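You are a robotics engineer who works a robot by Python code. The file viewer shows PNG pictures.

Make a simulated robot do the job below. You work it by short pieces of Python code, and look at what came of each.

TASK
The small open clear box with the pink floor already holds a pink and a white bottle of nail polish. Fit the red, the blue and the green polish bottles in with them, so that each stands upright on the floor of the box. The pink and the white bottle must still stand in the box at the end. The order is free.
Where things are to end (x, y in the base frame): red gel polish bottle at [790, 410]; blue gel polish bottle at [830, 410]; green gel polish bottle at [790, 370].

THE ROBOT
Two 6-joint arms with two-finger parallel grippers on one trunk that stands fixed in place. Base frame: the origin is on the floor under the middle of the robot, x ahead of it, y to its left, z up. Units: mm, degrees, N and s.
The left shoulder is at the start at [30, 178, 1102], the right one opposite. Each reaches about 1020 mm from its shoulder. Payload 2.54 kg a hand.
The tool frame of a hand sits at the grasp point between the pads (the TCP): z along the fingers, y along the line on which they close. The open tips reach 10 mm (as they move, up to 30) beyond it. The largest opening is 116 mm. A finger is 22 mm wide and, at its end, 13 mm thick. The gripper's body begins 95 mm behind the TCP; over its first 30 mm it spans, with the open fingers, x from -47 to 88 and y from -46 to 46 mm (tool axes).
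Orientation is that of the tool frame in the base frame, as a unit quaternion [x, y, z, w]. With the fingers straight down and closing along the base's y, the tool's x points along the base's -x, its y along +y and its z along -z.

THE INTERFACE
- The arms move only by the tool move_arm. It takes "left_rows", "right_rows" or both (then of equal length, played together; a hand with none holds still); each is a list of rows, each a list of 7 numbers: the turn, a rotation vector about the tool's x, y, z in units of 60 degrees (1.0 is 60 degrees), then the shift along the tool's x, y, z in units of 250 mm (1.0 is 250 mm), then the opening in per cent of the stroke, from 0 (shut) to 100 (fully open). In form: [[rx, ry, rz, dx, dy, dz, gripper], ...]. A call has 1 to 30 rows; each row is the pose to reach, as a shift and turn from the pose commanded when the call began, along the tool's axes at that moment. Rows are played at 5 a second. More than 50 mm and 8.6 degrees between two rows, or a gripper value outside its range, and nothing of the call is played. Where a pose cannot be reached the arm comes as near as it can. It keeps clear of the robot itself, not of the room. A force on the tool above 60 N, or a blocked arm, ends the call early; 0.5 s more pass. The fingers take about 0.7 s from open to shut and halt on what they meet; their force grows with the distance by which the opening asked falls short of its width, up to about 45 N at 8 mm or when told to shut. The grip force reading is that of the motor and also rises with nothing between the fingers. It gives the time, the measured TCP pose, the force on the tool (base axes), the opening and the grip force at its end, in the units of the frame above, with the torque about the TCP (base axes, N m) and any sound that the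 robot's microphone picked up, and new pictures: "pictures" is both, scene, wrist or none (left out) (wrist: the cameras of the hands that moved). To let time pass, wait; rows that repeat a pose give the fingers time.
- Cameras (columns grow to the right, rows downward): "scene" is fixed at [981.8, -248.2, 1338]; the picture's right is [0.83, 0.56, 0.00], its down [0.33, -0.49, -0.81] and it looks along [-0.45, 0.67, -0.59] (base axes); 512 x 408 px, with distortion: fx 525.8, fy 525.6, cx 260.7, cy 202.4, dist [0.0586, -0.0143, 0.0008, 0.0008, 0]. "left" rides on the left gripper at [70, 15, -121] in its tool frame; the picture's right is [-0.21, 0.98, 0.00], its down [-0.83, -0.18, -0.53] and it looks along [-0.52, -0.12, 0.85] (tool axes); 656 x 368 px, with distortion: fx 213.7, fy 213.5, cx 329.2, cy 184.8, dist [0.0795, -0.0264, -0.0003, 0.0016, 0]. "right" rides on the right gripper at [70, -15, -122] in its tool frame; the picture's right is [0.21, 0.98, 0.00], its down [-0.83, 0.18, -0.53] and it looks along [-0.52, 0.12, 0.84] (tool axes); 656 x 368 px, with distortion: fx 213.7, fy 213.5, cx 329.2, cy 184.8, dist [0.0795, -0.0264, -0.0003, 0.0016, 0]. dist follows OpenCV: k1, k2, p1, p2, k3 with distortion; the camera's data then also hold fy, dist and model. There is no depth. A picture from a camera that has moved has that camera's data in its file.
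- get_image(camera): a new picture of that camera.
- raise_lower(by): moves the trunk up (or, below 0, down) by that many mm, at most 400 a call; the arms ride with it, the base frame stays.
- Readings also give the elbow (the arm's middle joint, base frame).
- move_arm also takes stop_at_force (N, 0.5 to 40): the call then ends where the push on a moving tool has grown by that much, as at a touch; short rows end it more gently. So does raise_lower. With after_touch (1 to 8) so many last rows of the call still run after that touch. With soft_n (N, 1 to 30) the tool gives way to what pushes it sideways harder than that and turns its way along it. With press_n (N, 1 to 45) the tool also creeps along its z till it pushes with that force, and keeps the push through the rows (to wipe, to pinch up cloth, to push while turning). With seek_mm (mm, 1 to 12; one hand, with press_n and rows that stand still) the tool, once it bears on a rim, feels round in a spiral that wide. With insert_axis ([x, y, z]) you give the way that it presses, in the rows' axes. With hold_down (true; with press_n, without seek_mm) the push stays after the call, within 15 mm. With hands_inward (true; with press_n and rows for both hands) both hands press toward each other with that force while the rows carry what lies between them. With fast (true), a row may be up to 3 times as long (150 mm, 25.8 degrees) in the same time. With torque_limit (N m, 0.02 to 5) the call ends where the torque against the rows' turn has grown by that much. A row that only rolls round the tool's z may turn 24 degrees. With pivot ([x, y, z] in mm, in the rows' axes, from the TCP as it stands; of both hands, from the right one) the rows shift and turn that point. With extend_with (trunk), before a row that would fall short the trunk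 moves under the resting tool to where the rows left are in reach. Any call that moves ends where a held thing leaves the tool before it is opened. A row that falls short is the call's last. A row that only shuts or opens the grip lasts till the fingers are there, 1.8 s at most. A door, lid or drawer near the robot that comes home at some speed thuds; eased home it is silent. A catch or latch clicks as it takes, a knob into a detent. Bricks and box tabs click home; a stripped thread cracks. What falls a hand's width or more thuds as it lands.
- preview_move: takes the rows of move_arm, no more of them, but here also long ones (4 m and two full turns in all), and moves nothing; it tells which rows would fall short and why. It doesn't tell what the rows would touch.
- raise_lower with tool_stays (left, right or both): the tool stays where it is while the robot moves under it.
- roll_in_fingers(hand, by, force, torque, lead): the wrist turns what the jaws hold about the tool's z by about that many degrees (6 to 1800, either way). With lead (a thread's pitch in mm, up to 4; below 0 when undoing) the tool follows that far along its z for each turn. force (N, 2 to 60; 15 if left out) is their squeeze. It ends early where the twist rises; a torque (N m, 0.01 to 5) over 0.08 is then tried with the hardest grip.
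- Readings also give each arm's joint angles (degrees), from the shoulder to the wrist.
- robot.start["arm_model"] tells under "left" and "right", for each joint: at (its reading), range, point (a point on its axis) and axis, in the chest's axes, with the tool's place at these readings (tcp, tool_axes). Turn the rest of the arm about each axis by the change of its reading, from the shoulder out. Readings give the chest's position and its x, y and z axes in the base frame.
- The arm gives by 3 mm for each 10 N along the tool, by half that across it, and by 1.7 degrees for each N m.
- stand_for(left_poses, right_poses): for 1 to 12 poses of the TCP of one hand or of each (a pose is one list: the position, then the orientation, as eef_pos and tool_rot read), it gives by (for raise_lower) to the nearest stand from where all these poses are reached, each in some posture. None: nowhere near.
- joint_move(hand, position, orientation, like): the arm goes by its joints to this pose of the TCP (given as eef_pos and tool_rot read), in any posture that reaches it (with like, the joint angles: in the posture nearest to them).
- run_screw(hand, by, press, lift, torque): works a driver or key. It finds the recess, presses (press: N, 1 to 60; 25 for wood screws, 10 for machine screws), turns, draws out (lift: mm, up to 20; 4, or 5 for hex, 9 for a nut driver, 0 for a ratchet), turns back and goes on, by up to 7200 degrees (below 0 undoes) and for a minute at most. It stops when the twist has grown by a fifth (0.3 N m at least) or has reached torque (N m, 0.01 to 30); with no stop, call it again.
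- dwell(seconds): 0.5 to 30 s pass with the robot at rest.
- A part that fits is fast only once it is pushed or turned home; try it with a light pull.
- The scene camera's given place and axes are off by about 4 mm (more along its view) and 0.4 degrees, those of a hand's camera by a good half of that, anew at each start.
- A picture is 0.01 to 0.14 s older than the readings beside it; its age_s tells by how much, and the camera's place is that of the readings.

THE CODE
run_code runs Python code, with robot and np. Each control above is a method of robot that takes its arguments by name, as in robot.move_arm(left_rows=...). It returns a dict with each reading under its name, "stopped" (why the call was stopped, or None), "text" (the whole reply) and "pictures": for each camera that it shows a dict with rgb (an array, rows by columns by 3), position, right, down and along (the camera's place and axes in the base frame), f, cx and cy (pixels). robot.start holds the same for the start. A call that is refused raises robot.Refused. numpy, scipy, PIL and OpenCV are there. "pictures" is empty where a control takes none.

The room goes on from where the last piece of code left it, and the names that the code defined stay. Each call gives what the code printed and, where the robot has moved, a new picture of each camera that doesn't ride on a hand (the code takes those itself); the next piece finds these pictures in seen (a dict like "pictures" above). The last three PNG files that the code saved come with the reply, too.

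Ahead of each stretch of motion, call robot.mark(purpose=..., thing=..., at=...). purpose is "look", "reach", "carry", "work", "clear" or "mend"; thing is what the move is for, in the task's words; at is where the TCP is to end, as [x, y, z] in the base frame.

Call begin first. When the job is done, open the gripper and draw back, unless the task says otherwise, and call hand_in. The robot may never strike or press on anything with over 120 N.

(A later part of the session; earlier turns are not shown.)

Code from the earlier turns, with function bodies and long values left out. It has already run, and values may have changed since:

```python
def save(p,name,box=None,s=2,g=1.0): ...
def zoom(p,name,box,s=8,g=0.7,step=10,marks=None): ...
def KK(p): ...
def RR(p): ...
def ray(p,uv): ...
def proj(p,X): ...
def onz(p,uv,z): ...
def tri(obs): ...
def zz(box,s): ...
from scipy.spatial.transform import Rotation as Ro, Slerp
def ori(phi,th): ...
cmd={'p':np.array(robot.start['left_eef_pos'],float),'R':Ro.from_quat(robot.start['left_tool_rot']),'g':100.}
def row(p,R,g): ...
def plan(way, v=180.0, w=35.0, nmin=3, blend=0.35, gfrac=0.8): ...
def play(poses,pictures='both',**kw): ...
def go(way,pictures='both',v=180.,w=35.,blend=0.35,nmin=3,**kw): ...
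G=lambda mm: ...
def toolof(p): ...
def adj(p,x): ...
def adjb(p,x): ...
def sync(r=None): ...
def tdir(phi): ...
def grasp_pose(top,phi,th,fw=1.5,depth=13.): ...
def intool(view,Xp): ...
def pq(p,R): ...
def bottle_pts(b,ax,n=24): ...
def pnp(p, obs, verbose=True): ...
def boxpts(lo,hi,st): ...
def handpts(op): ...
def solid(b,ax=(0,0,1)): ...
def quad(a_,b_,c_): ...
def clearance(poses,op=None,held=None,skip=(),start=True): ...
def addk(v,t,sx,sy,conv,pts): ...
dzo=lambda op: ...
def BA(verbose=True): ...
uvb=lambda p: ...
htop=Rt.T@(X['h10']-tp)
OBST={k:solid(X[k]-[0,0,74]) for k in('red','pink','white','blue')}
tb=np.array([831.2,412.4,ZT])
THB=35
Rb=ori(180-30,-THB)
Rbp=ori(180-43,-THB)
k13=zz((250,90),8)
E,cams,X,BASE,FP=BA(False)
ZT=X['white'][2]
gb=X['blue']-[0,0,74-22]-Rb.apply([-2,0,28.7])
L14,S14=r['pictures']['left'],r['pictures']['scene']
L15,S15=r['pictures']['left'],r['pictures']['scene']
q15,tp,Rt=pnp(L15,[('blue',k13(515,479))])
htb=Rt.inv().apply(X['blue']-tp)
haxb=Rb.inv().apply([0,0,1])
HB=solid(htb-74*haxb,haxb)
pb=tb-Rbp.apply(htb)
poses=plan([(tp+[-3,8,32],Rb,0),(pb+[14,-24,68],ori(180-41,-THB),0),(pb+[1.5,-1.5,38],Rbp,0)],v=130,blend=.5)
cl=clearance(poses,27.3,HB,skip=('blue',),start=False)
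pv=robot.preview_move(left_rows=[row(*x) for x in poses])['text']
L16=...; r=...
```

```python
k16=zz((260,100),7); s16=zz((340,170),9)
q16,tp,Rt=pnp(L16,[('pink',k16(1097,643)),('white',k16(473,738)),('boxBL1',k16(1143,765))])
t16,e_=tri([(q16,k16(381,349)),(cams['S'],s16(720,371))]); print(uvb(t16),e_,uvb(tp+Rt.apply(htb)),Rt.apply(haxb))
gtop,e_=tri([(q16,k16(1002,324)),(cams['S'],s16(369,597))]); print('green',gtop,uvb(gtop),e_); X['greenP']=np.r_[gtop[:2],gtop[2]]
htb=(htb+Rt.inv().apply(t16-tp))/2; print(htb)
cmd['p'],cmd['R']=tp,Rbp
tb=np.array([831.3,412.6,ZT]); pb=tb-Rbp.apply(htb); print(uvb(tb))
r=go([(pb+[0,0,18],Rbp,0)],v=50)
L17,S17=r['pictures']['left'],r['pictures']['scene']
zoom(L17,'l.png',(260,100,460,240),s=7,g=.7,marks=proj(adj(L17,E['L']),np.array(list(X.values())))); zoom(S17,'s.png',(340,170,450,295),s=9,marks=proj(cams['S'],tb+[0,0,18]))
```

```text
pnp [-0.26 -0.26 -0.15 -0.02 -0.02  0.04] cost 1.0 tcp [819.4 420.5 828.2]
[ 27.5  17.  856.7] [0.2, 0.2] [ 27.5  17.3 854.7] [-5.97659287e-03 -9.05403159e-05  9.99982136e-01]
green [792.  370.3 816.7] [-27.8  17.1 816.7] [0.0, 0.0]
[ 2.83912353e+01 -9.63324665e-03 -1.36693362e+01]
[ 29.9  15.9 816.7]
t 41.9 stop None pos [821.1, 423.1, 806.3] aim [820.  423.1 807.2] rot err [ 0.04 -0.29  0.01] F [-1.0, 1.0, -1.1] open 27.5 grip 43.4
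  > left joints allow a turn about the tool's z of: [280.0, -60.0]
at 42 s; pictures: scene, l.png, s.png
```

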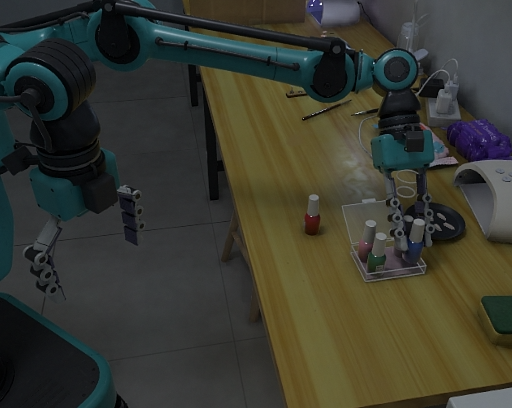

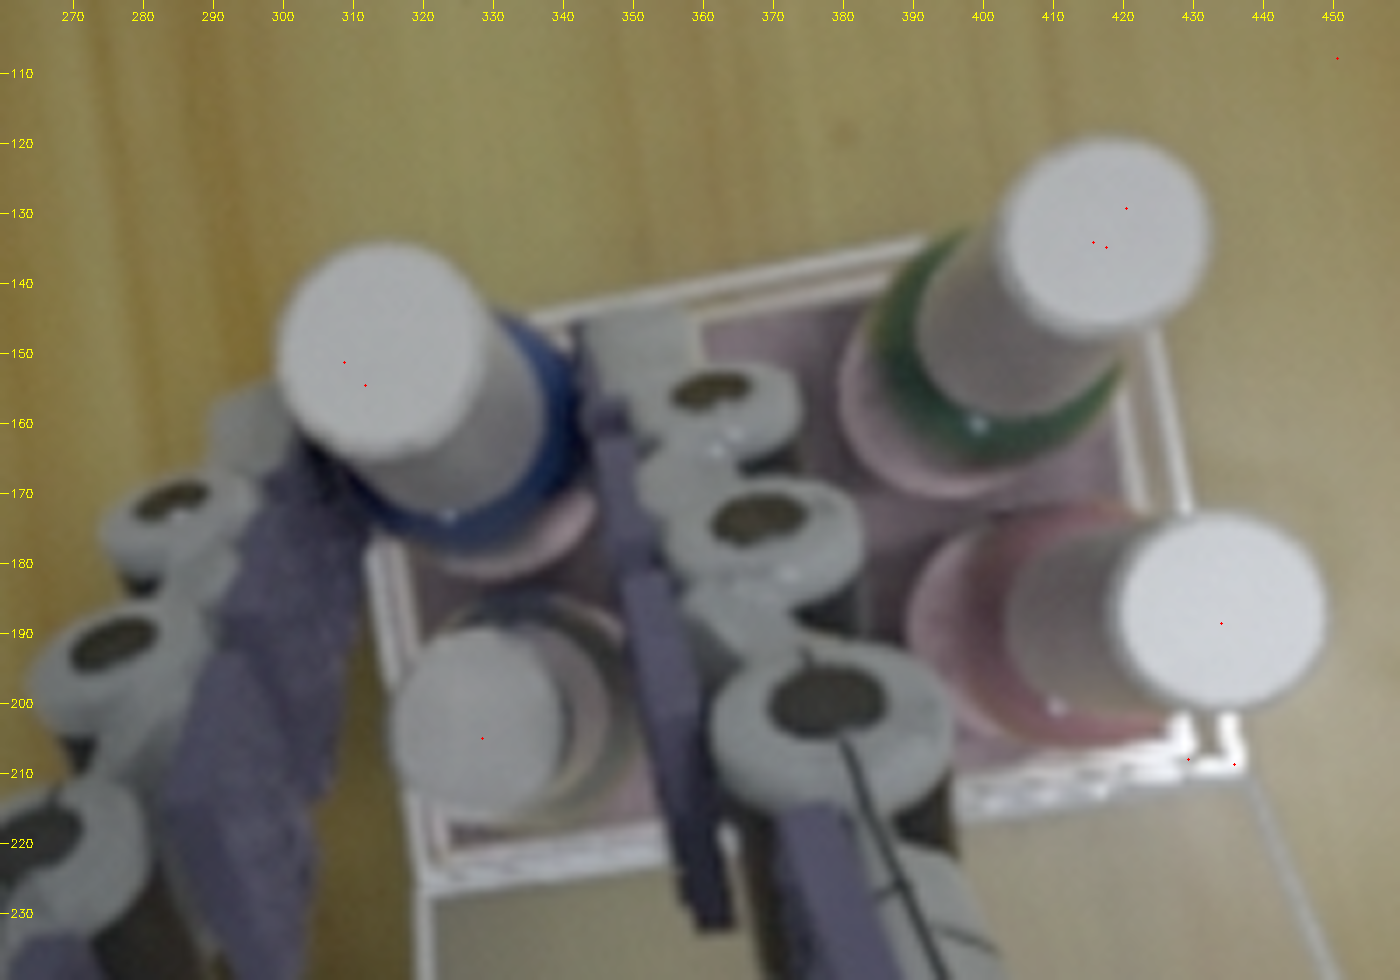

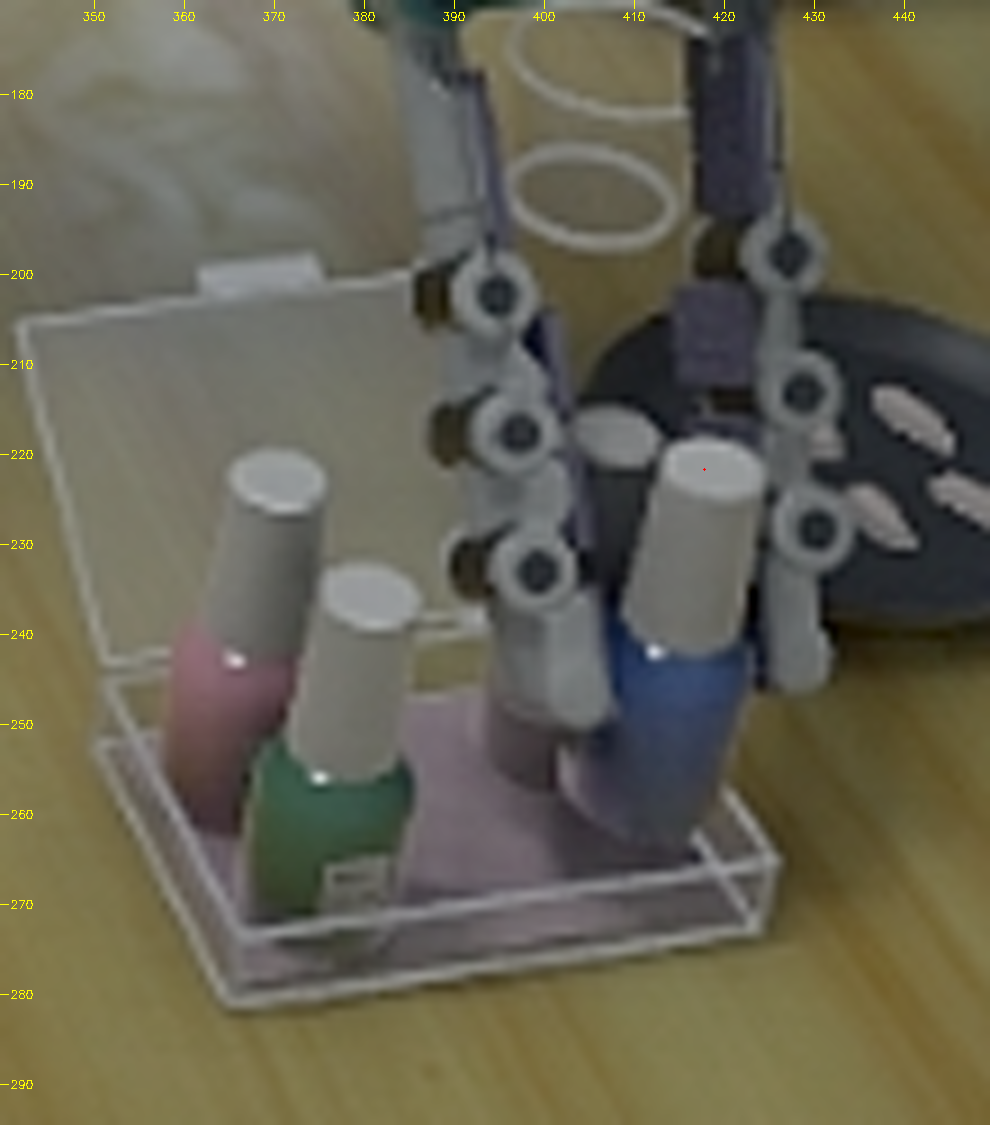

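```python
q17,tp,Rt=pnp(L17,[('pink',k16(1221,611)),('white',k16(477,724)),('greenP',k16(1106,234)),('boxBL1',k16(1236,764))])
t17,e_=tri([(q17,k16(381,349)),(cams['S'],s16(712,468))]); print(uvb(t17),e_,uvb(tp+Rt.apply(htb)),Rt.apply(haxb))
off=(t17-tb)[:2]; print(off)
if np.linalg.norm(off)<2.2:
    xy=cmd['p'][:2]-0.5*off
    r=play([(np.r_[xy,pb[2]+dz],Rbp,0) for dz in (15,11,7,4,2,0.5,-0.8,-2)],stop_at_force=2.5)
    L18,S18=r['pictures']['left'],r['pictures']['scene']; print(r['left_torque'])
    zoom(L18,'l.png',(270,90,480,240),s=6,g=.7); zoom(S18,'s.png',(340,170,450,295),s=9,marks=proj(cams['S'],tb))
```

```text
pnp [-0.72  0.61 -0.72 -0.04 -0.08  0.06] cost 5.9 tcp [820.9 424.5 805.4]
[ 31.5  15.2 834. ] [0.2, 0.2] [ 31.4  15.4 832.9] [-5.97473050e-03  8.50861532e-04  9.99981789e-01]
[0.6 1.6]
t 44.0 stop stopped in row 8 (left hand): the force on the tool changed by as much as was asked; the commanded pose now lies on the row's line, as far along as the tool got pos [820.6, 423.2, 788.6] aim [819.7 422.3 787.2] rot err [ 0.01 -0.28  0.11] F [-0.1, 0.1, 1.4] open 27.5 grip 43.7
  > left joints allow a turn about the tool's z of: [280.0, -60.0]
  > stopped in row 8 (left hand): the force on the tool changed by as much as was asked; the commanded pose now lies on the row's line, as far along as the tool got
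[-0.03, 0.01, 0.01]
at 44 s; pictures: scene, l.png, s.png
```

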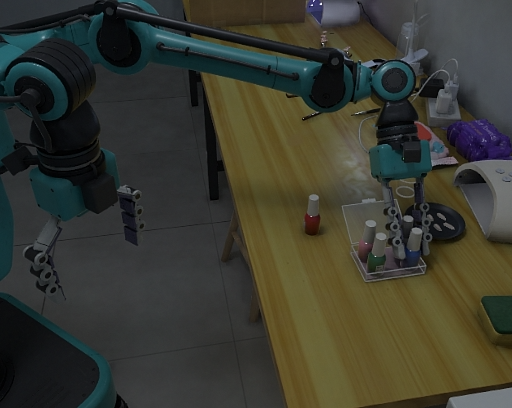

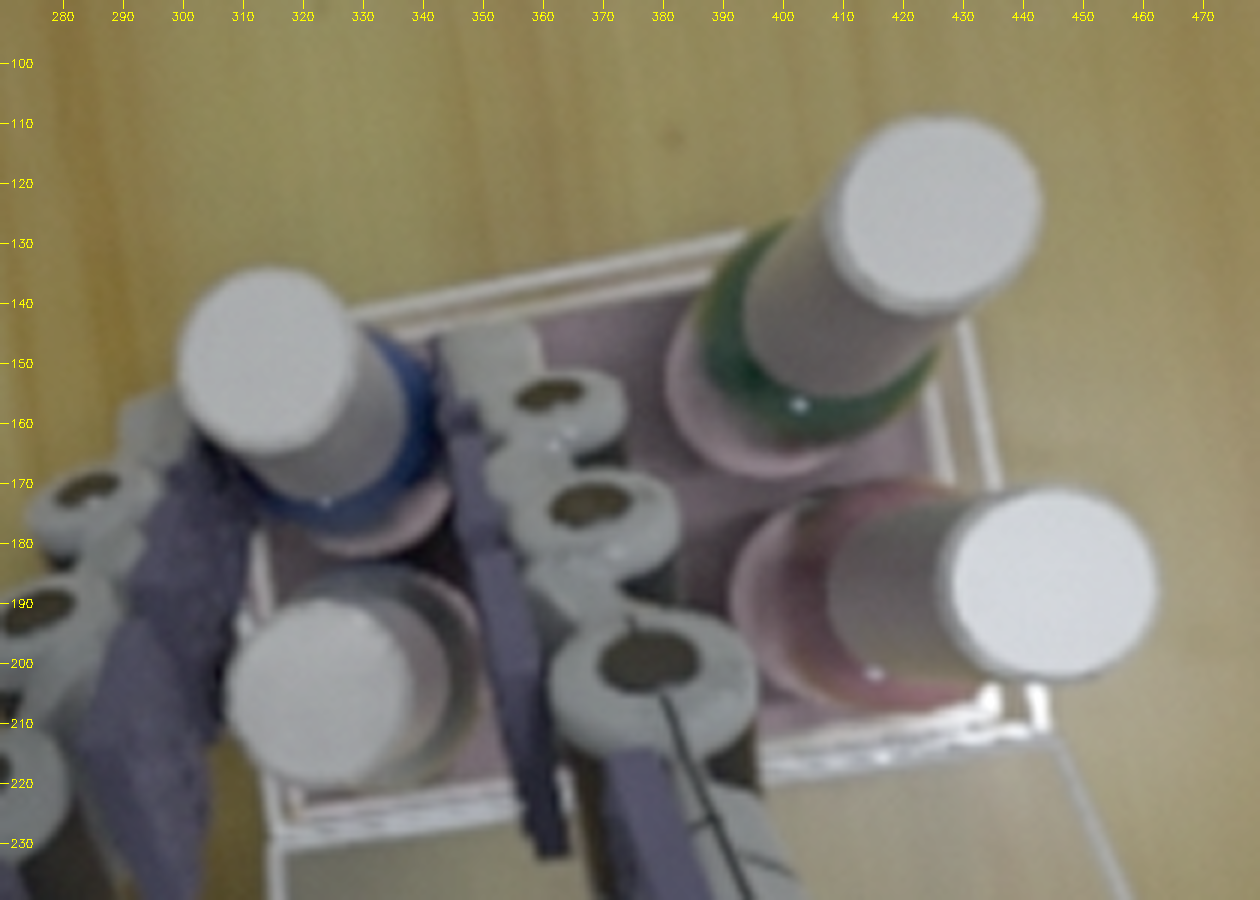

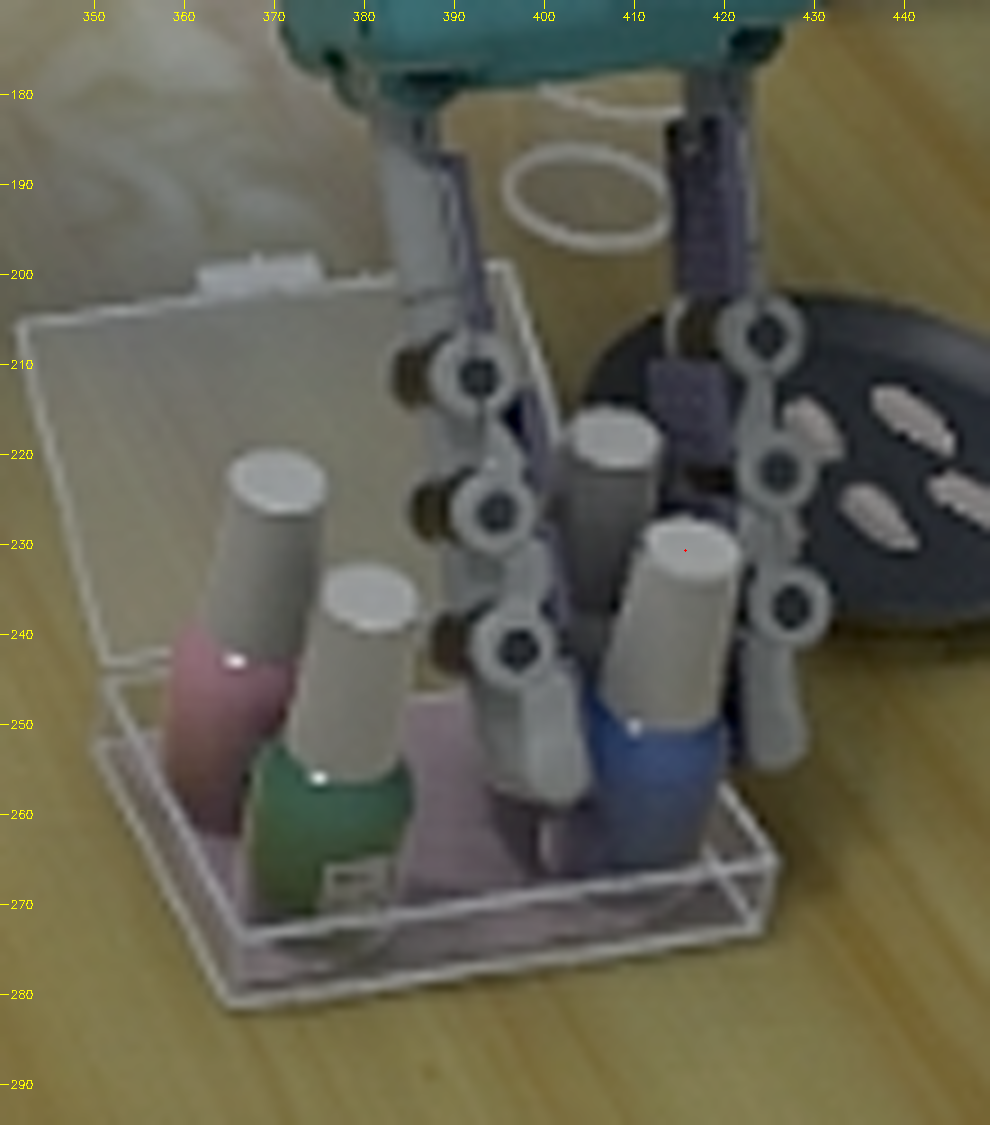

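```python
k18=zz((270,90),6)
q18,tp,Rt=pnp(L18,[('pink',k18(1053,582)),('white',k18(319,692)),('greenP',k18(938,211))])
t18,e_=tri([(q18,k18(267,360)),(cams['S'],s16(691,548))]); print(t18,uvb(t18),e_); X['blueP']=t18
OBST['blue']=solid(np.r_[t18[:2],ZT-74]); OBST['green']=solid(np.r_[X['greenP'][:2],ZT-74])
cmd['p'],cmd['R']=tp,Rt
tr=np.array([790.5,410.3,ZT]); print(uvb(tr))
for ph in (46,51,55):
  for th in (11,13,15):
    pr,Rrp=grasp_pose(tr,ph,th,fw=0,depth=16)
    c1=clearance([(pr+[0,0,30],Rrp,0),(pr+[0,0,15],Rrp,0),(pr,Rrp,0)],18,skip=('red',),start=False); c2=clearance([(pr+[0,0,15],Rrp,0),(pr,Rrp,0)],27,skip=('red',),start=False)
    gr,Rr_=grasp_pose(X['red'],40,th,fw=0,depth=16)
    pv=robot.preview_move(left_rows=[row(*x) for x in [(tp+[0,0,76],Rt,30),(gr+[0,0,50],Rr_,30),(gr,Rr_,30),(gr+[0,0,90],Rr_,30),(pr+[0,0,88],Rrp,0),(pr,Rrp,0)]])['text']
    print(ph,th,{k[5:]:min(c1[k],c2.get(k,99)) for k in c1},pv[:110])
```

```text
pnp [-0.31  0.07  0.06 -0.01 -0.01  0.05] cost 1.6 tcp [820.7 424.  789. ]
[831.8 413.7 816.7] [ 31.   15.5 816.7] [0.2, 0.2]
[-1.000e-01 -1.180e+01  8.167e+02]
46 11 {'pink': 8.3, 'white': 9.6, 'blue': 9.2, 'box': 30.4, 'lid': 24.3, 'green': 4.2} every row is in reach
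46 13 {'pink': 7.7, 'white': 9.3, 'blue': 8.9, 'box': 30.1, 'lid': 24.0, 'green': 3.6} every row is in reach
46 15 {'pink': 7.0, 'white': 9.1, 'blue': 8.7, 'box': 29.8, 'lid': 23.8, 'green': 3.0} every row is in reach
51 11 {'pink': 7.2, 'white': 10.7, 'blue': 7.0, 'box': 30.4, 'lid': 24.8, 'green': 6.6} left hand would fall short: row 5 (row 5: the arm is stretched; short by 5.0 mm and 0.0 degrees; another postu
51 13 {'pink': 6.7, 'white': 10.5, 'blue': 6.7, 'box': 30.1, 'lid': 24.5, 'green': 6.0} every row is in reach
51 15 {'pink': 6.0, 'white': 10.3, 'blue': 6.5, 'box': 29.8, 'lid': 24.2, 'green': 5.3} every row is in reach
55 11 {'pink': 6.5, 'white': 10.6, 'blue': 5.5, 'box': 30.4, 'lid': 25.2, 'green': 8.3} left hand would fall short: row 5 (row 5: the arm is stretched; short by 6.0 mm and 1.0 degrees; another postu
55 13 {'pink': 5.9, 'white': 10.4, 'blue': 5.3, 'box': 30.1, 'lid': 24.9, 'green': 7.7} every row is in reach
55 15 {'pink': 5.2, 'white': 10.2, 'blue': 5.0, 'box': 29.8, 'lid': 24.6, 'green': 7.0} every row is in reach
at 44 s; pictures: scene
```

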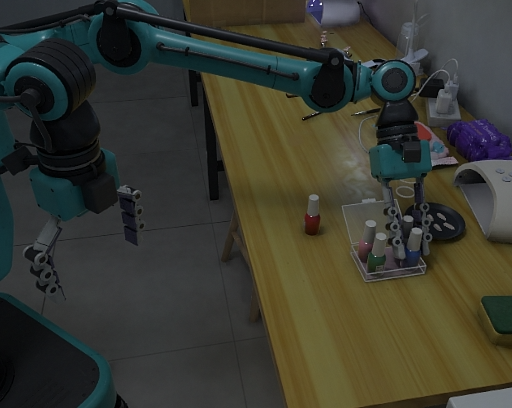

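```python
gr,Rred=grasp_pose(X['red'],51,14,fw=-0.5,depth=16)
prer=gr-[0,0,0]-42*Rred.apply([0,0,1])
robot.mark(purpose='clear',thing='blue gel polish bottle',at=[float(x) for x in (tp+[-8,8,78]).round()])
g0=cmd['g']; cmd['g']=G(36); upp=plan([(tp+[-8,7.5,78],Rt,G(36))],v=120); cmd['g']=g0
poses=[(tp,Rt,G(30)),(tp,Rt,G(36))]+upp
cl=clearance(poses[1:],start=False); print(cl)
assert cl['hand-blue']>2.5 and cl['hand-white']>4
r=play(poses,pictures='wrist'); zoom(r['pictures']['left'],'l0.png',(270,90,480,240),s=5,g=.7)
poses=plan([(prer+[30,4,26],Slerp([0,1],Ro.concatenate([Rt,Rred]))(.8),G(38)),(prer,Rred,G(38))],v=150,w=40,blend=.5)
cl=clearance(poses); pv=robot.preview_move(left_rows=[row(*x) for x in poses])['text']; print(len(poses),cl,pv)
if min(cl.values())>10 and pv.startswith('every') and not r['stopped']:
    robot.mark(purpose='reach',thing='red gel polish bottle',at=[float(x) for x in gr.round()])
    r=play(poses); L19,S19=r['pictures']['left'],r['pictures']['scene']
    zoom(L19,'l.png',(170,60,420,230),s=5,g=.7,marks=proj(adj(L19,E['L']),np.array([X[k] for k in('red','pink','white','greenP','blueP','lidL','lidR','boxBL1')]))); zoom(S19,'s.png',(270,130,450,295),s=7)
```

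```text
{'hand-table': 19.1, 'hand-pink': 9.7, 'hand-white': 6.9, 'hand-blue': 3.9, 'hand-box': 1.4, 'hand-lid': 33.6, 'hand-green': 7.1}
t 46.3 stop None pos [812.9, 430.0, 866.2] aim [812.7 431.5 867. ] rot err [-0.    0.29 -0.06] F [0.3, 0.6, -0.8] open 35.8 grip 0.2
  > left joints allow a turn about the tool's z of: [270.0, -60.0]
16 {'hand-red': 19.7, 'hand-pink': 21.5, 'hand-white': 23.0, 'hand-blue': 27.1, 'hand-green': 32.2} every row is in reach
t 49.8 stop None pos [646.2, 391.6, 856.7] aim [647.  392.9 856. ] rot err [0.17 0.33 0.01] F [0.7, -0.6, 0.1] open 35.8 grip 0.1
  > left joints allow a turn about the tool's z of: [200.0, -130.0]
at 50 s; pictures: scene, l0.png, l.png, s.png
```

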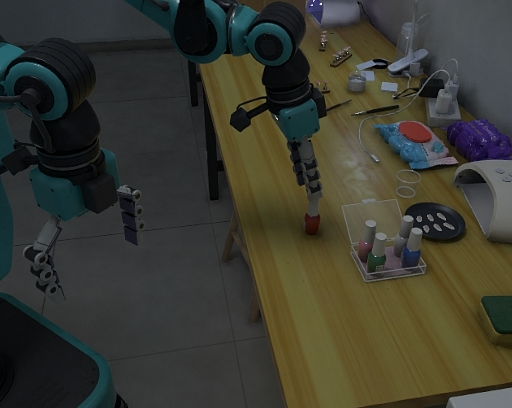

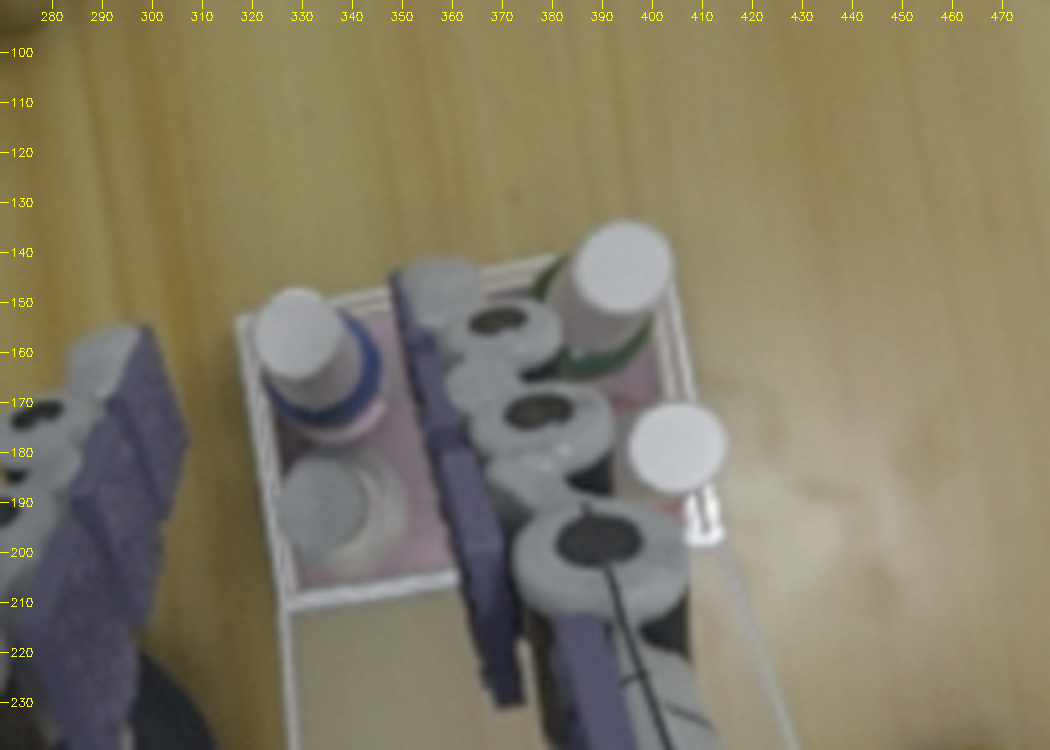

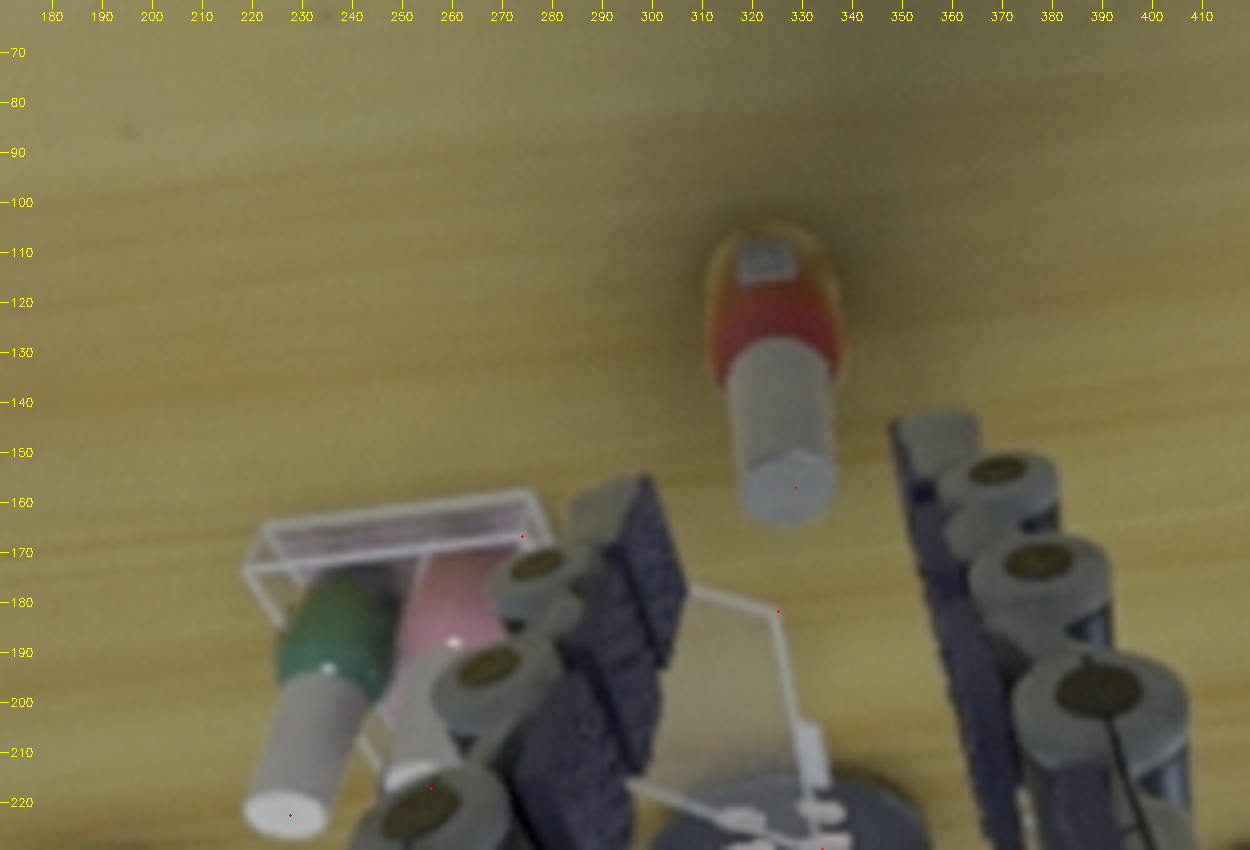

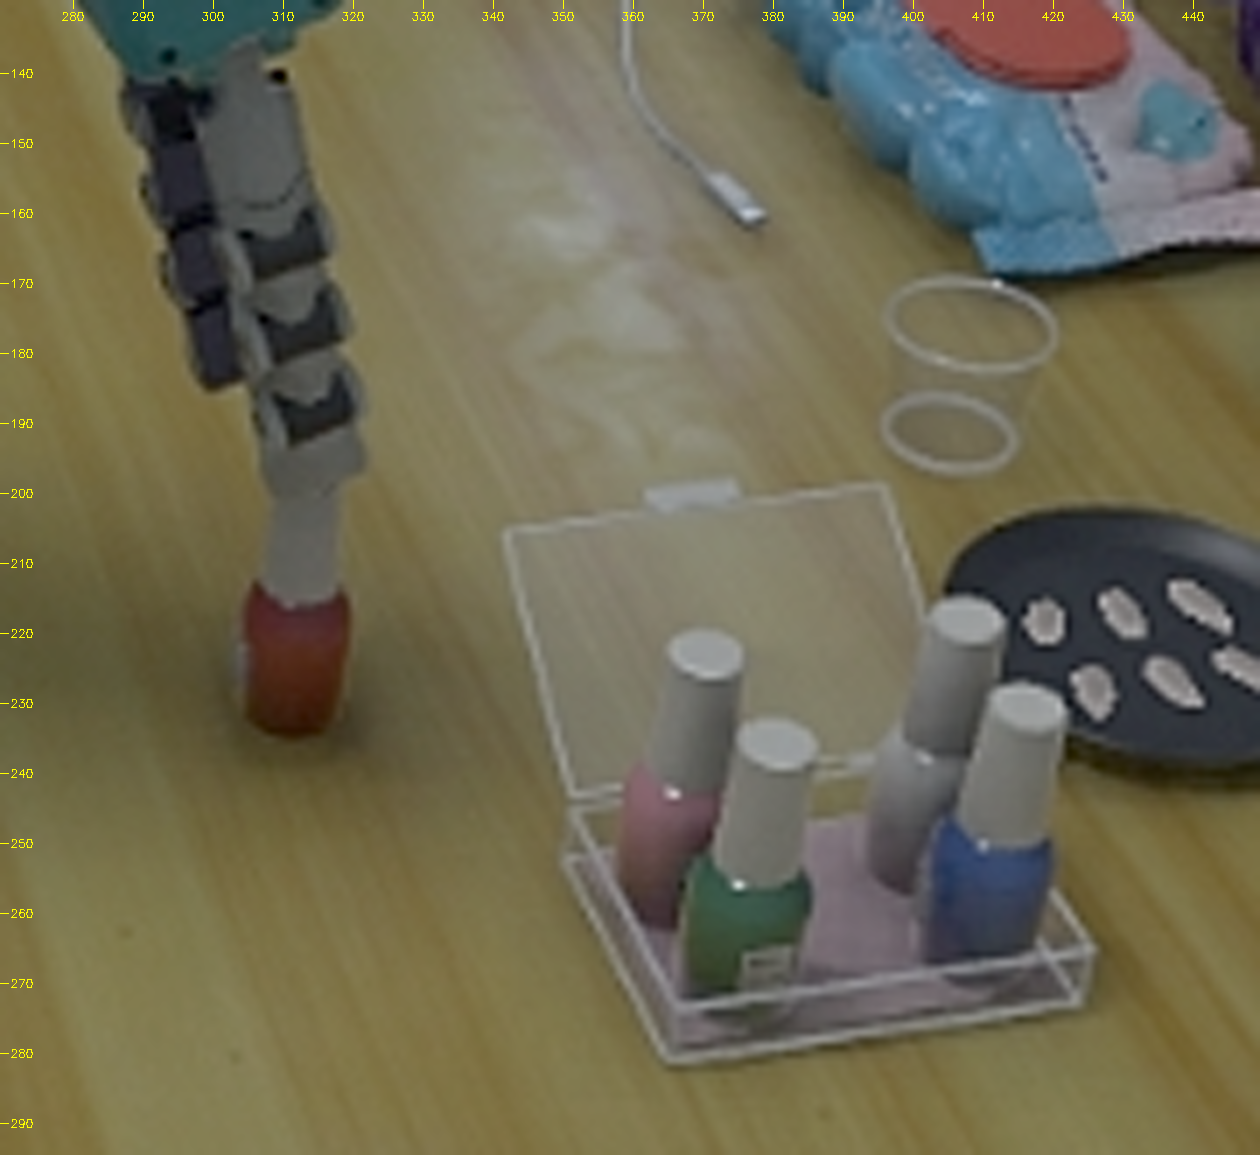

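```python
k19=zz((170,60),5)
q19,tp,Rt=pnp(L19,[('red',k19(788,488)),('greenP',k19(286,815)),('lidL',k19(775,611)),('boxBL0',k19(531,494)),('boxFL0',k19(266,528)),('boxFL1',k19(248,573))])
cmd['p'],cmd['R']=tp,Rt
r=go([(gr,Rred,cmd['g'])],v=80)
L20,S20=r['pictures']['left'],r['pictures']['scene']
KEY=lambda:np.array([X[k] for k in('red','pink','white','greenP','blueP','lidL','lidR','boxBL1','boxBL0','boxFL0','boxFL1','boxFR1')])
zoom(L20,'l.png',(170,80,420,260),s=5,g=.7,marks=proj(adj(L20,E['L']),KEY())); zoom(S20,'s.png',(280,160,345,245),s=11,marks=proj(cams['S'],[X['red']-[0,0,z] for z in range(0,75,5)]))
```

```text
pnp [-0.76  0.3   0.38 -0.07 -0.02 -0.05] cost 5.0 tcp [646.2 391.7 858. ]
t 51.4 stop None pos [652.8, 399.9, 815.3] aim [653.4 400.8 815.3] rot err [0.05 0.28 0.1 ] F [-1.2, -0.3, 0.3] open 35.8 grip 0.1
  > left joints allow a turn about the tool's z of: [200.0, -130.0]
at 51 s; pictures: scene, l.png, s.png
```

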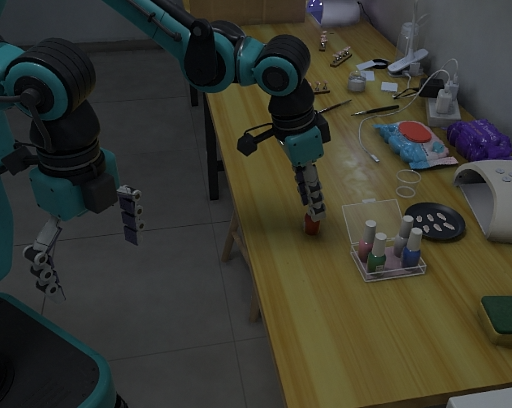

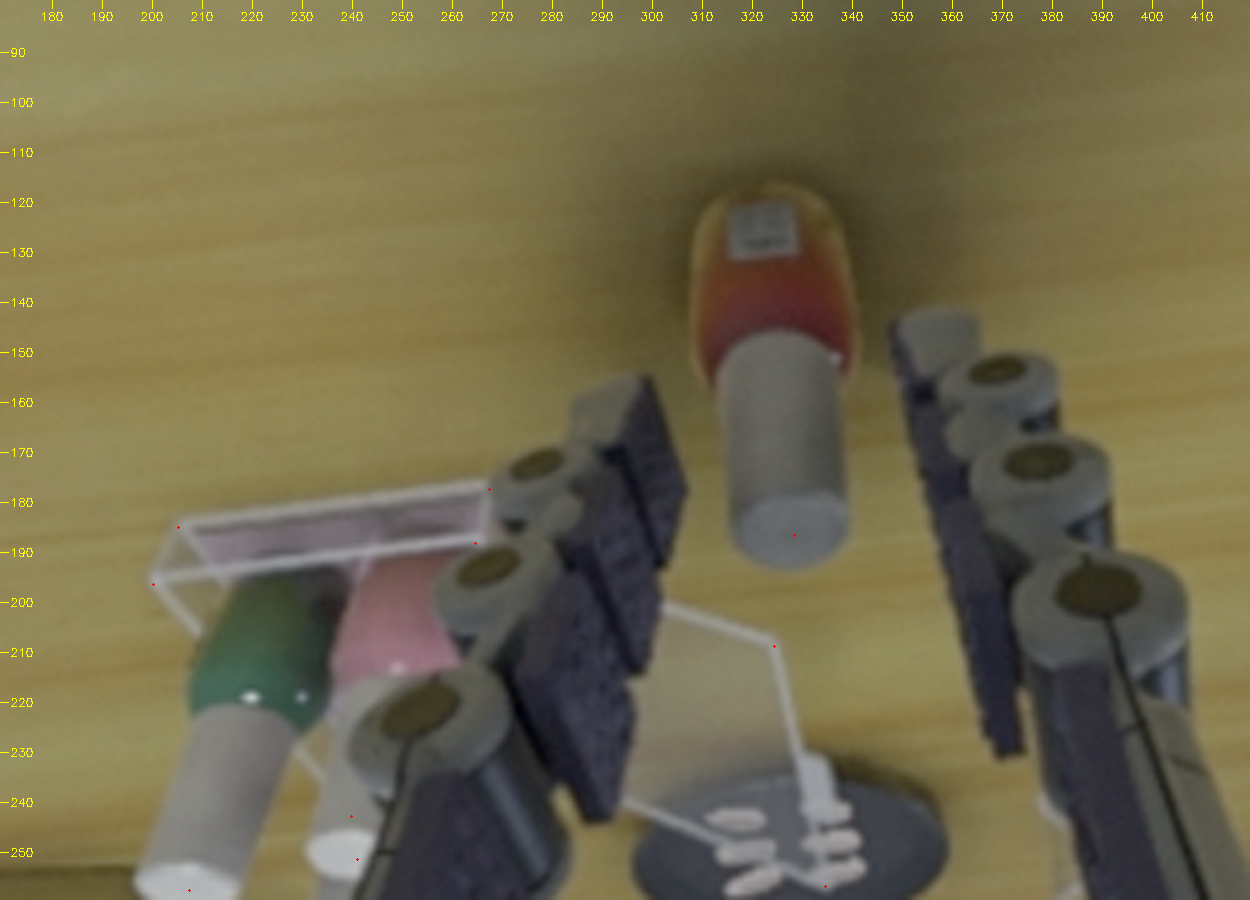

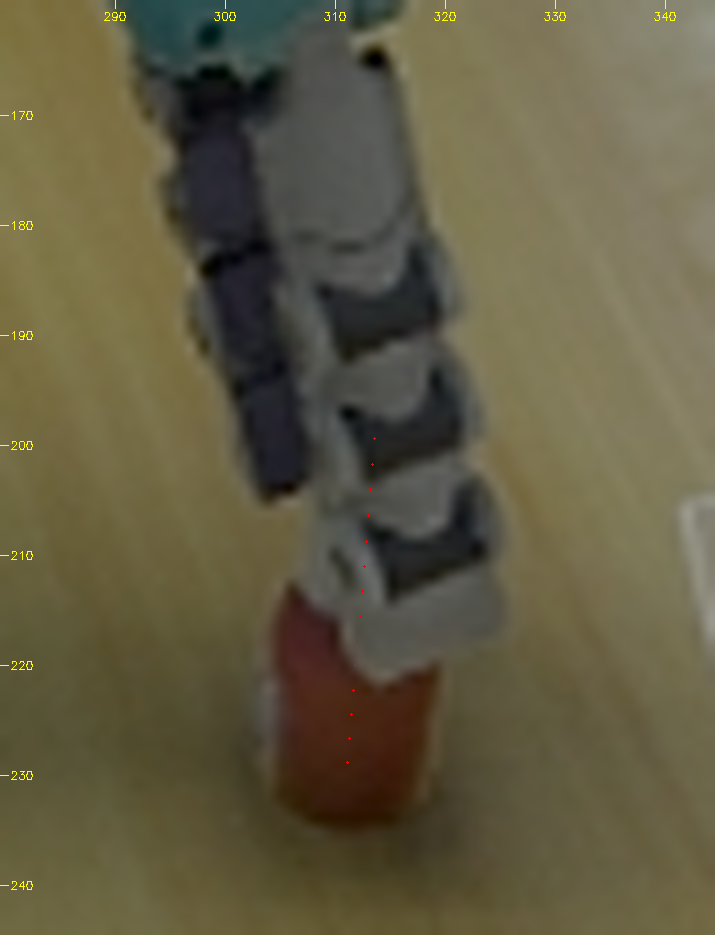

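```python
k20=zz((170,80),5)
q20,tp,Rt=pnp(L20,[('red',k20(790,531)),('lidL',k20(772,641)),('boxFL0',k20(179,523)),('boxFL1',k20(155,580))])
cmd['p'],cmd['R']=tp,Rred
for dz in (0,16,27): print(Rt.inv().apply(X['red']-[0,0,dz]-tp).round(1))
dy=Rt.inv().apply(X['red']-[0,0,16]-tp); assert abs(dy[1])<1.2 and abs(dy[0])<2.5
r=play([(tp,Rred,G(29)),(tp,Rred,G(22)),(tp,Rred,0)],pictures='wrist'); L21=r['pictures']['left']
pr,Rrp=grasp_pose(tr,51,14,fw=-0.5,depth=16)
robot.mark(purpose='carry',thing='red gel polish bottle',at=[float(x) for x in pr.round()])
r=go([(tp+[0,0,12],Rred,0)],v=50)
L22,S22=r['pictures']['left'],r['pictures']['scene']
zoom(L21,'l1.png',(270,100,390,220),s=7,g=.7); zoom(L22,'l2.png',(270,100,390,220),s=7,g=.7); zoom(S22,'s.png',(280,160,345,245),s=11,marks=proj(cams['S'],[X['red']-[0,0,z] for z in range(0,75,5)]))
```

```text
pnp [-0.16  0.26  0.94 -0.02 -0.06 -0.02] cost 1.9 tcp [652.1 399.4 814.4]
[-6.4 -0.1  2.7]
[-2.6 -0.2 18.2]
[ 0.1 -0.3 28.9]
Traceback (most recent call last):
  File "code39", line 6, in <module>
    dy=Rt.inv().apply(X['red']-[0,0,16]-tp); assert abs(dy[1])<1.2 and abs(dy[0])<2.5
                                                    ^^^^^^^^^^^^^^^^^^^^^^^^^^^^^^^^^
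AssertionError
at 51 s; pictures: none, as the robot has not moved
```

```python
p1=tp+1.0*tdir(51)
r=play([(p1,Rred,G(30)),(p1,Rred,G(23)),(p1,Rred,0)],pictures='wrist'); L21=r['pictures']['left']
pr,Rrp=grasp_pose(tr,51,14,fw=-0.5,depth=16)
robot.mark(purpose='carry',thing='red gel polish bottle',at=[float(x) for x in pr.round()])
r=go([(p1+[0,0,12],Rred,0)],v=50)
L22,S22=r['pictures']['left'],r['pictures']['scene']
zoom(L21,'l1.png',(170,80,420,260),s=5,g=.7); zoom(L22,'l2.png',(170,80,420,260),s=5,g=.7); zoom(S22,'s.png',(280,160,345,245),s=11,marks=proj(cams['S'],[X['red']-[0,0,z] for z in range(0,75,5)]))
```

```text
t 52.7 stop None pos [654.5, 400.0, 814.1] aim [652.8 400.2 814.4] rot err [-0.11 -0.18  0.04] F [-0.3, 0.1, 0.1] open 19.4 grip 44.6
  > left joints allow a turn about the tool's z of: [200.0, -130.0]
t 54.0 stop None pos [654.0, 401.3, 826.7] aim [652.8 400.2 826.4] rot err [-0.11 -0.18  0.04] F [0.0, 0.5, -0.7] open 19.4 grip 44.7
  > left joints allow a turn about the tool's z of: [200.0, -130.0]
at 54 s; pictures: scene, l1.png, l2.png, s.png
```

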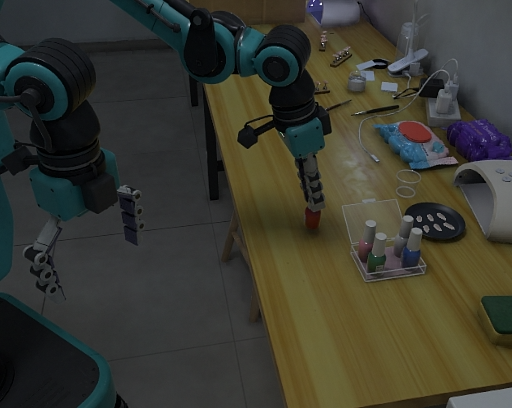

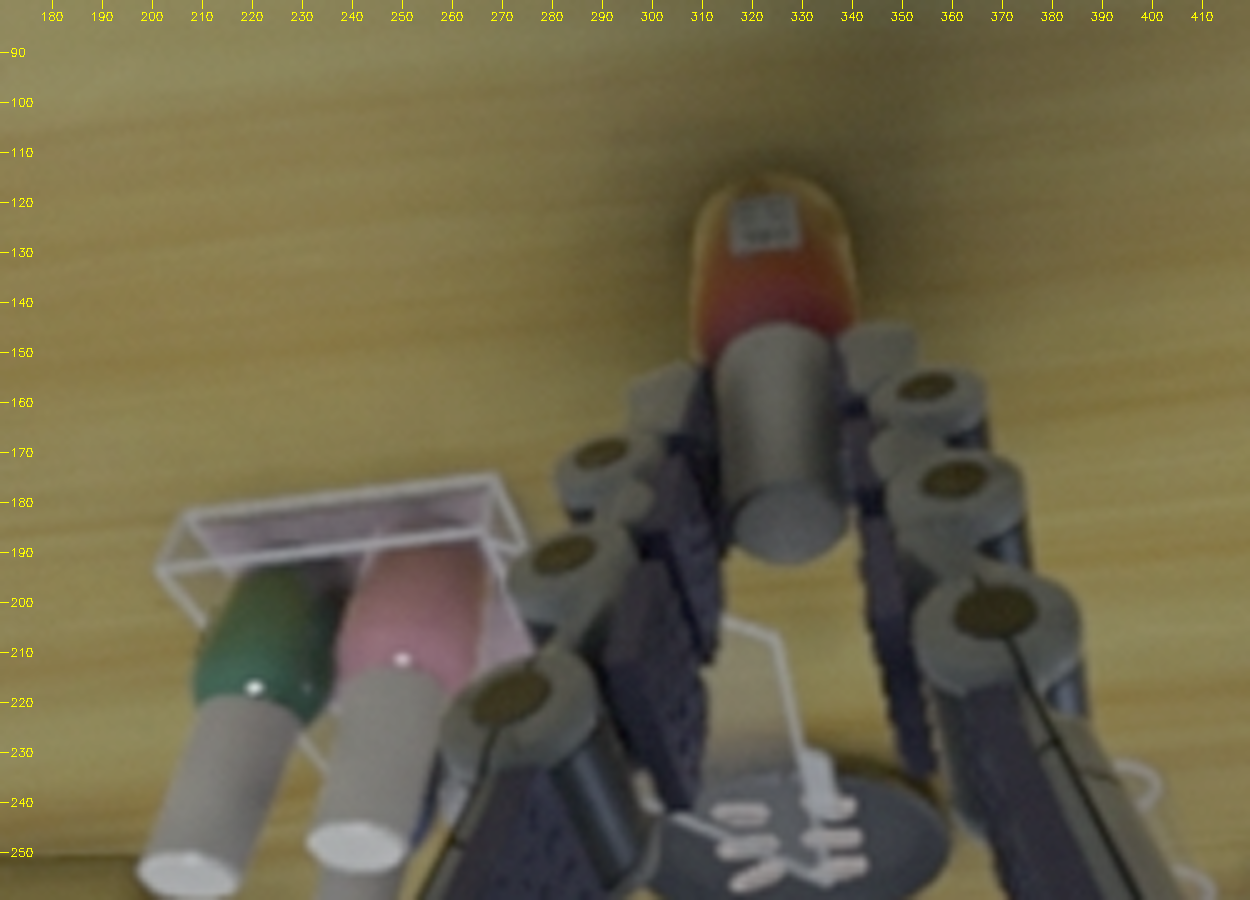

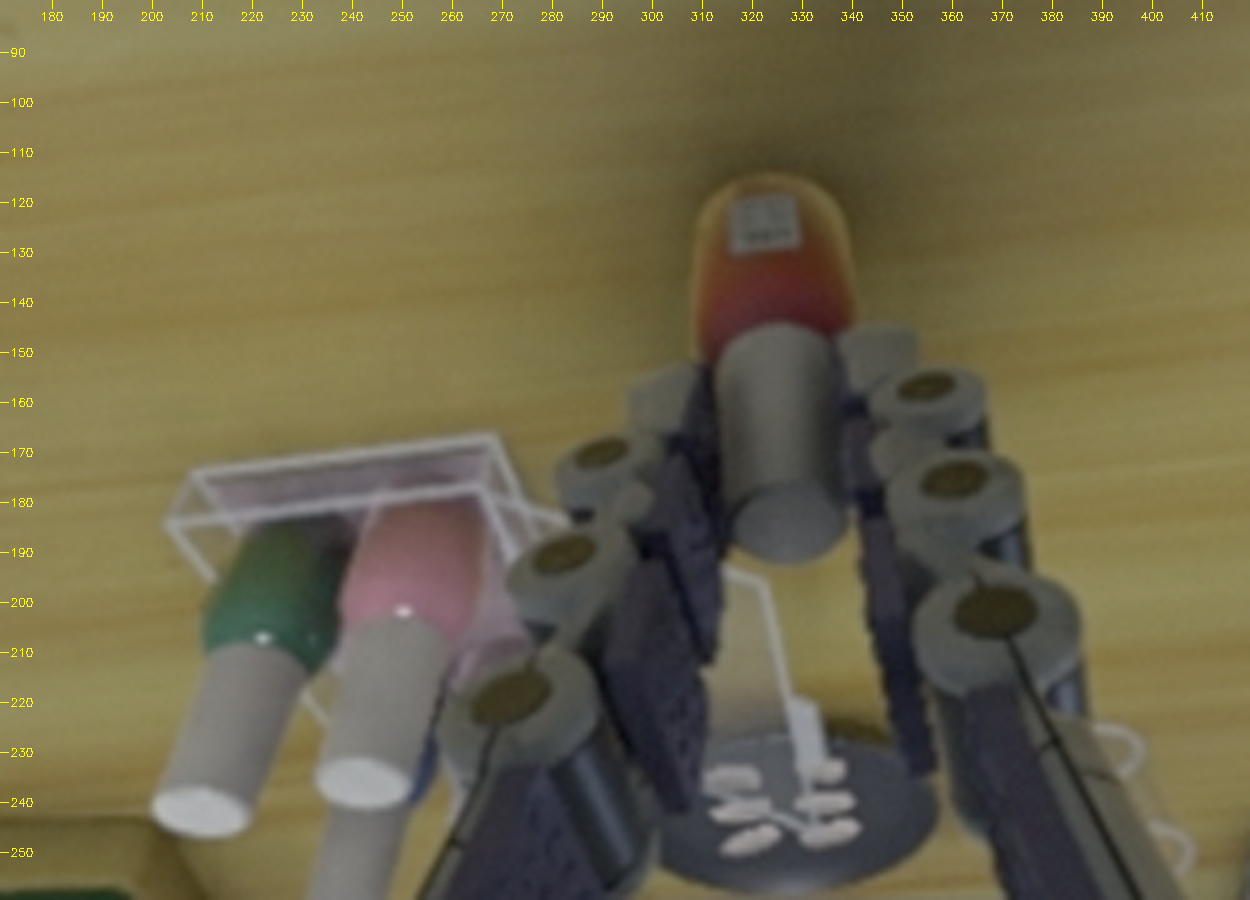

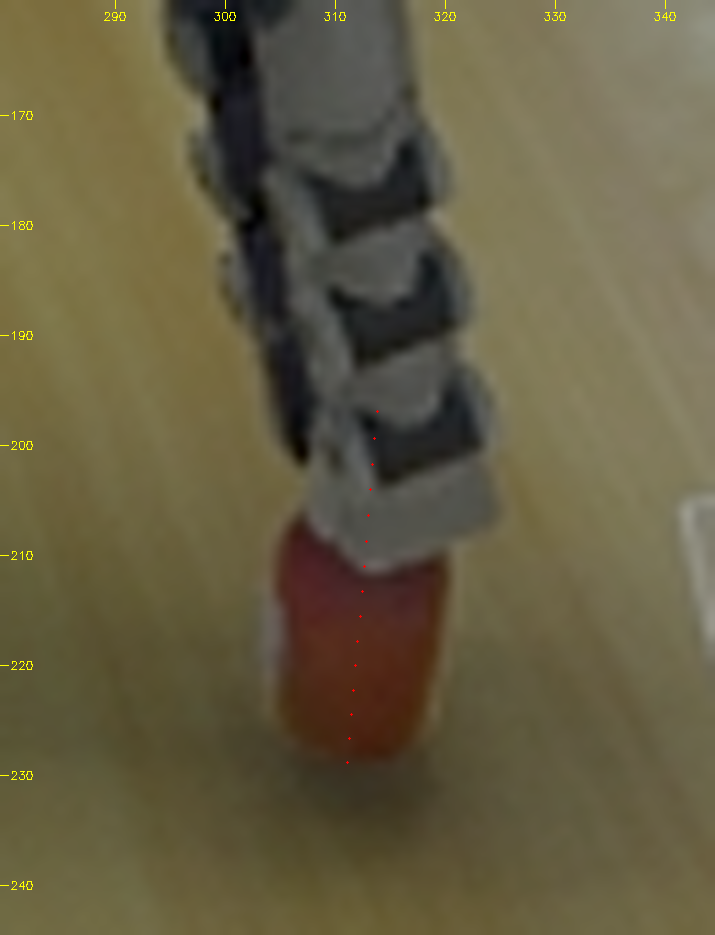

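```python
q21,tp21,Rt21=pnp(L21,[('red',k20(790,523)),('lidL',k20(776,637)),('boxFL0',k20(188,516)),('boxFL1',k20(161,571)),('boxBL0',k20(496,480)),('pink',k20(356,846)),('greenP',k20(189,876))])
htr=Rt21.inv().apply(X['red']-tp21); haxr=Rred.inv().apply([0,0,1]); print(htr)
q22,tp,Rt=pnp(L22,[('lidL',k20(762,582)),('boxFL0',k20(196,474)),('boxFL1',k20(170,526)),('boxBL0',k20(495,437)),('pink',k20(362,783)),('greenP',k20(202,812))])
cmd['p'],cmd['R']=tp,Rred
HB=solid(htr-74*haxr,haxr); pr=tr-Rrp.apply(htr)
poses=plan([(tp+[0,0,76],Rred,0),(pr+[-12,11,86],Rrp,0),(pr+[0,0,48],Rrp,0)],v=115,blend=.5)
cl=clearance(poses,19.4,HB,skip=('red',),start=False); pv=robot.preview_move(left_rows=[row(*x) for x in poses])['text']; print(len(poses),cl,pv)
print('final',clearance([(pr+[0,0,30],Rrp,0),(pr+[0,0,15],Rrp,0),(pr,Rrp,0)],19.4,HB,skip=('red',),start=False))
if min(cl.values())>6.5 and pv.startswith('every'):
    robot.mark(purpose='carry',thing='red gel polish bottle',at=[float(x) for x in pr.round()])
    r=play(poses); L23,S23=r['pictures']['left'],r['pictures']['scene']; print(r['left_joint angles'])
    tp,Rt=toolof(L23); bp=bottle_pts(tp+Rt@(htr-74*haxr),Rt@haxr)
    zoom(L23,'l.png',(250,50,400,200),s=7,g=.7,marks=proj(adj(L23,E['L']),KEY())); zoom(S23,'s.png',(340,170,450,295),s=9,marks=proj(cams['S'],bp))
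```

```text
pnp [-1.33  1.   -0.47 -0.14  0.05 -0.06] cost 13.6 tcp [653.1 399.8 814.5]
[-5.4794275   0.37163156  2.52894288]
pnp [-1.61  1.44 -0.41 -0.05  0.04  0.01] cost 10.1 tcp [653.4 401.8 826.5]
14 {'hand-pink': 23.0, 'hand-white': 27.6, 'hand-blue': 26.2, 'hand-lid': 35.5, 'hand-green': 22.7, 'held-table': 15.4, 'held-pink': 8.0, 'held-white': 7.9, 'held-blue': 18.2, 'held-box': 34.3, 'held-lid': 32.9, 'held-green': 16.8} every row is in reach
final {'hand-pink': 4.8, 'hand-white': 11.8, 'hand-blue': 9.0, 'hand-box': 29.2, 'hand-lid': 25.9, 'hand-green': 4.0, 'held-table': 3.0, 'held-pink': 3.2, 'held-white': 3.1, 'held-blue': 13.5, 'held-box': 8.9, 'held-lid': 7.9, 'held-green': 12.0}
t 57.2 stop None pos [787.9, 404.0, 866.7] aim [787.1 405.5 865.8] rot err [-0.06 -0.28  0.03] F [-1.1, 0.1, 0.5] open 19.4 grip 44.5
  > left joints allow a turn about the tool's z of: [210.0, -130.0]
[14.1, 61.9, 0.0, 91.8, -8.4, 78.4, 37.9]
at 57 s; pictures: scene, l.png, s.png
```

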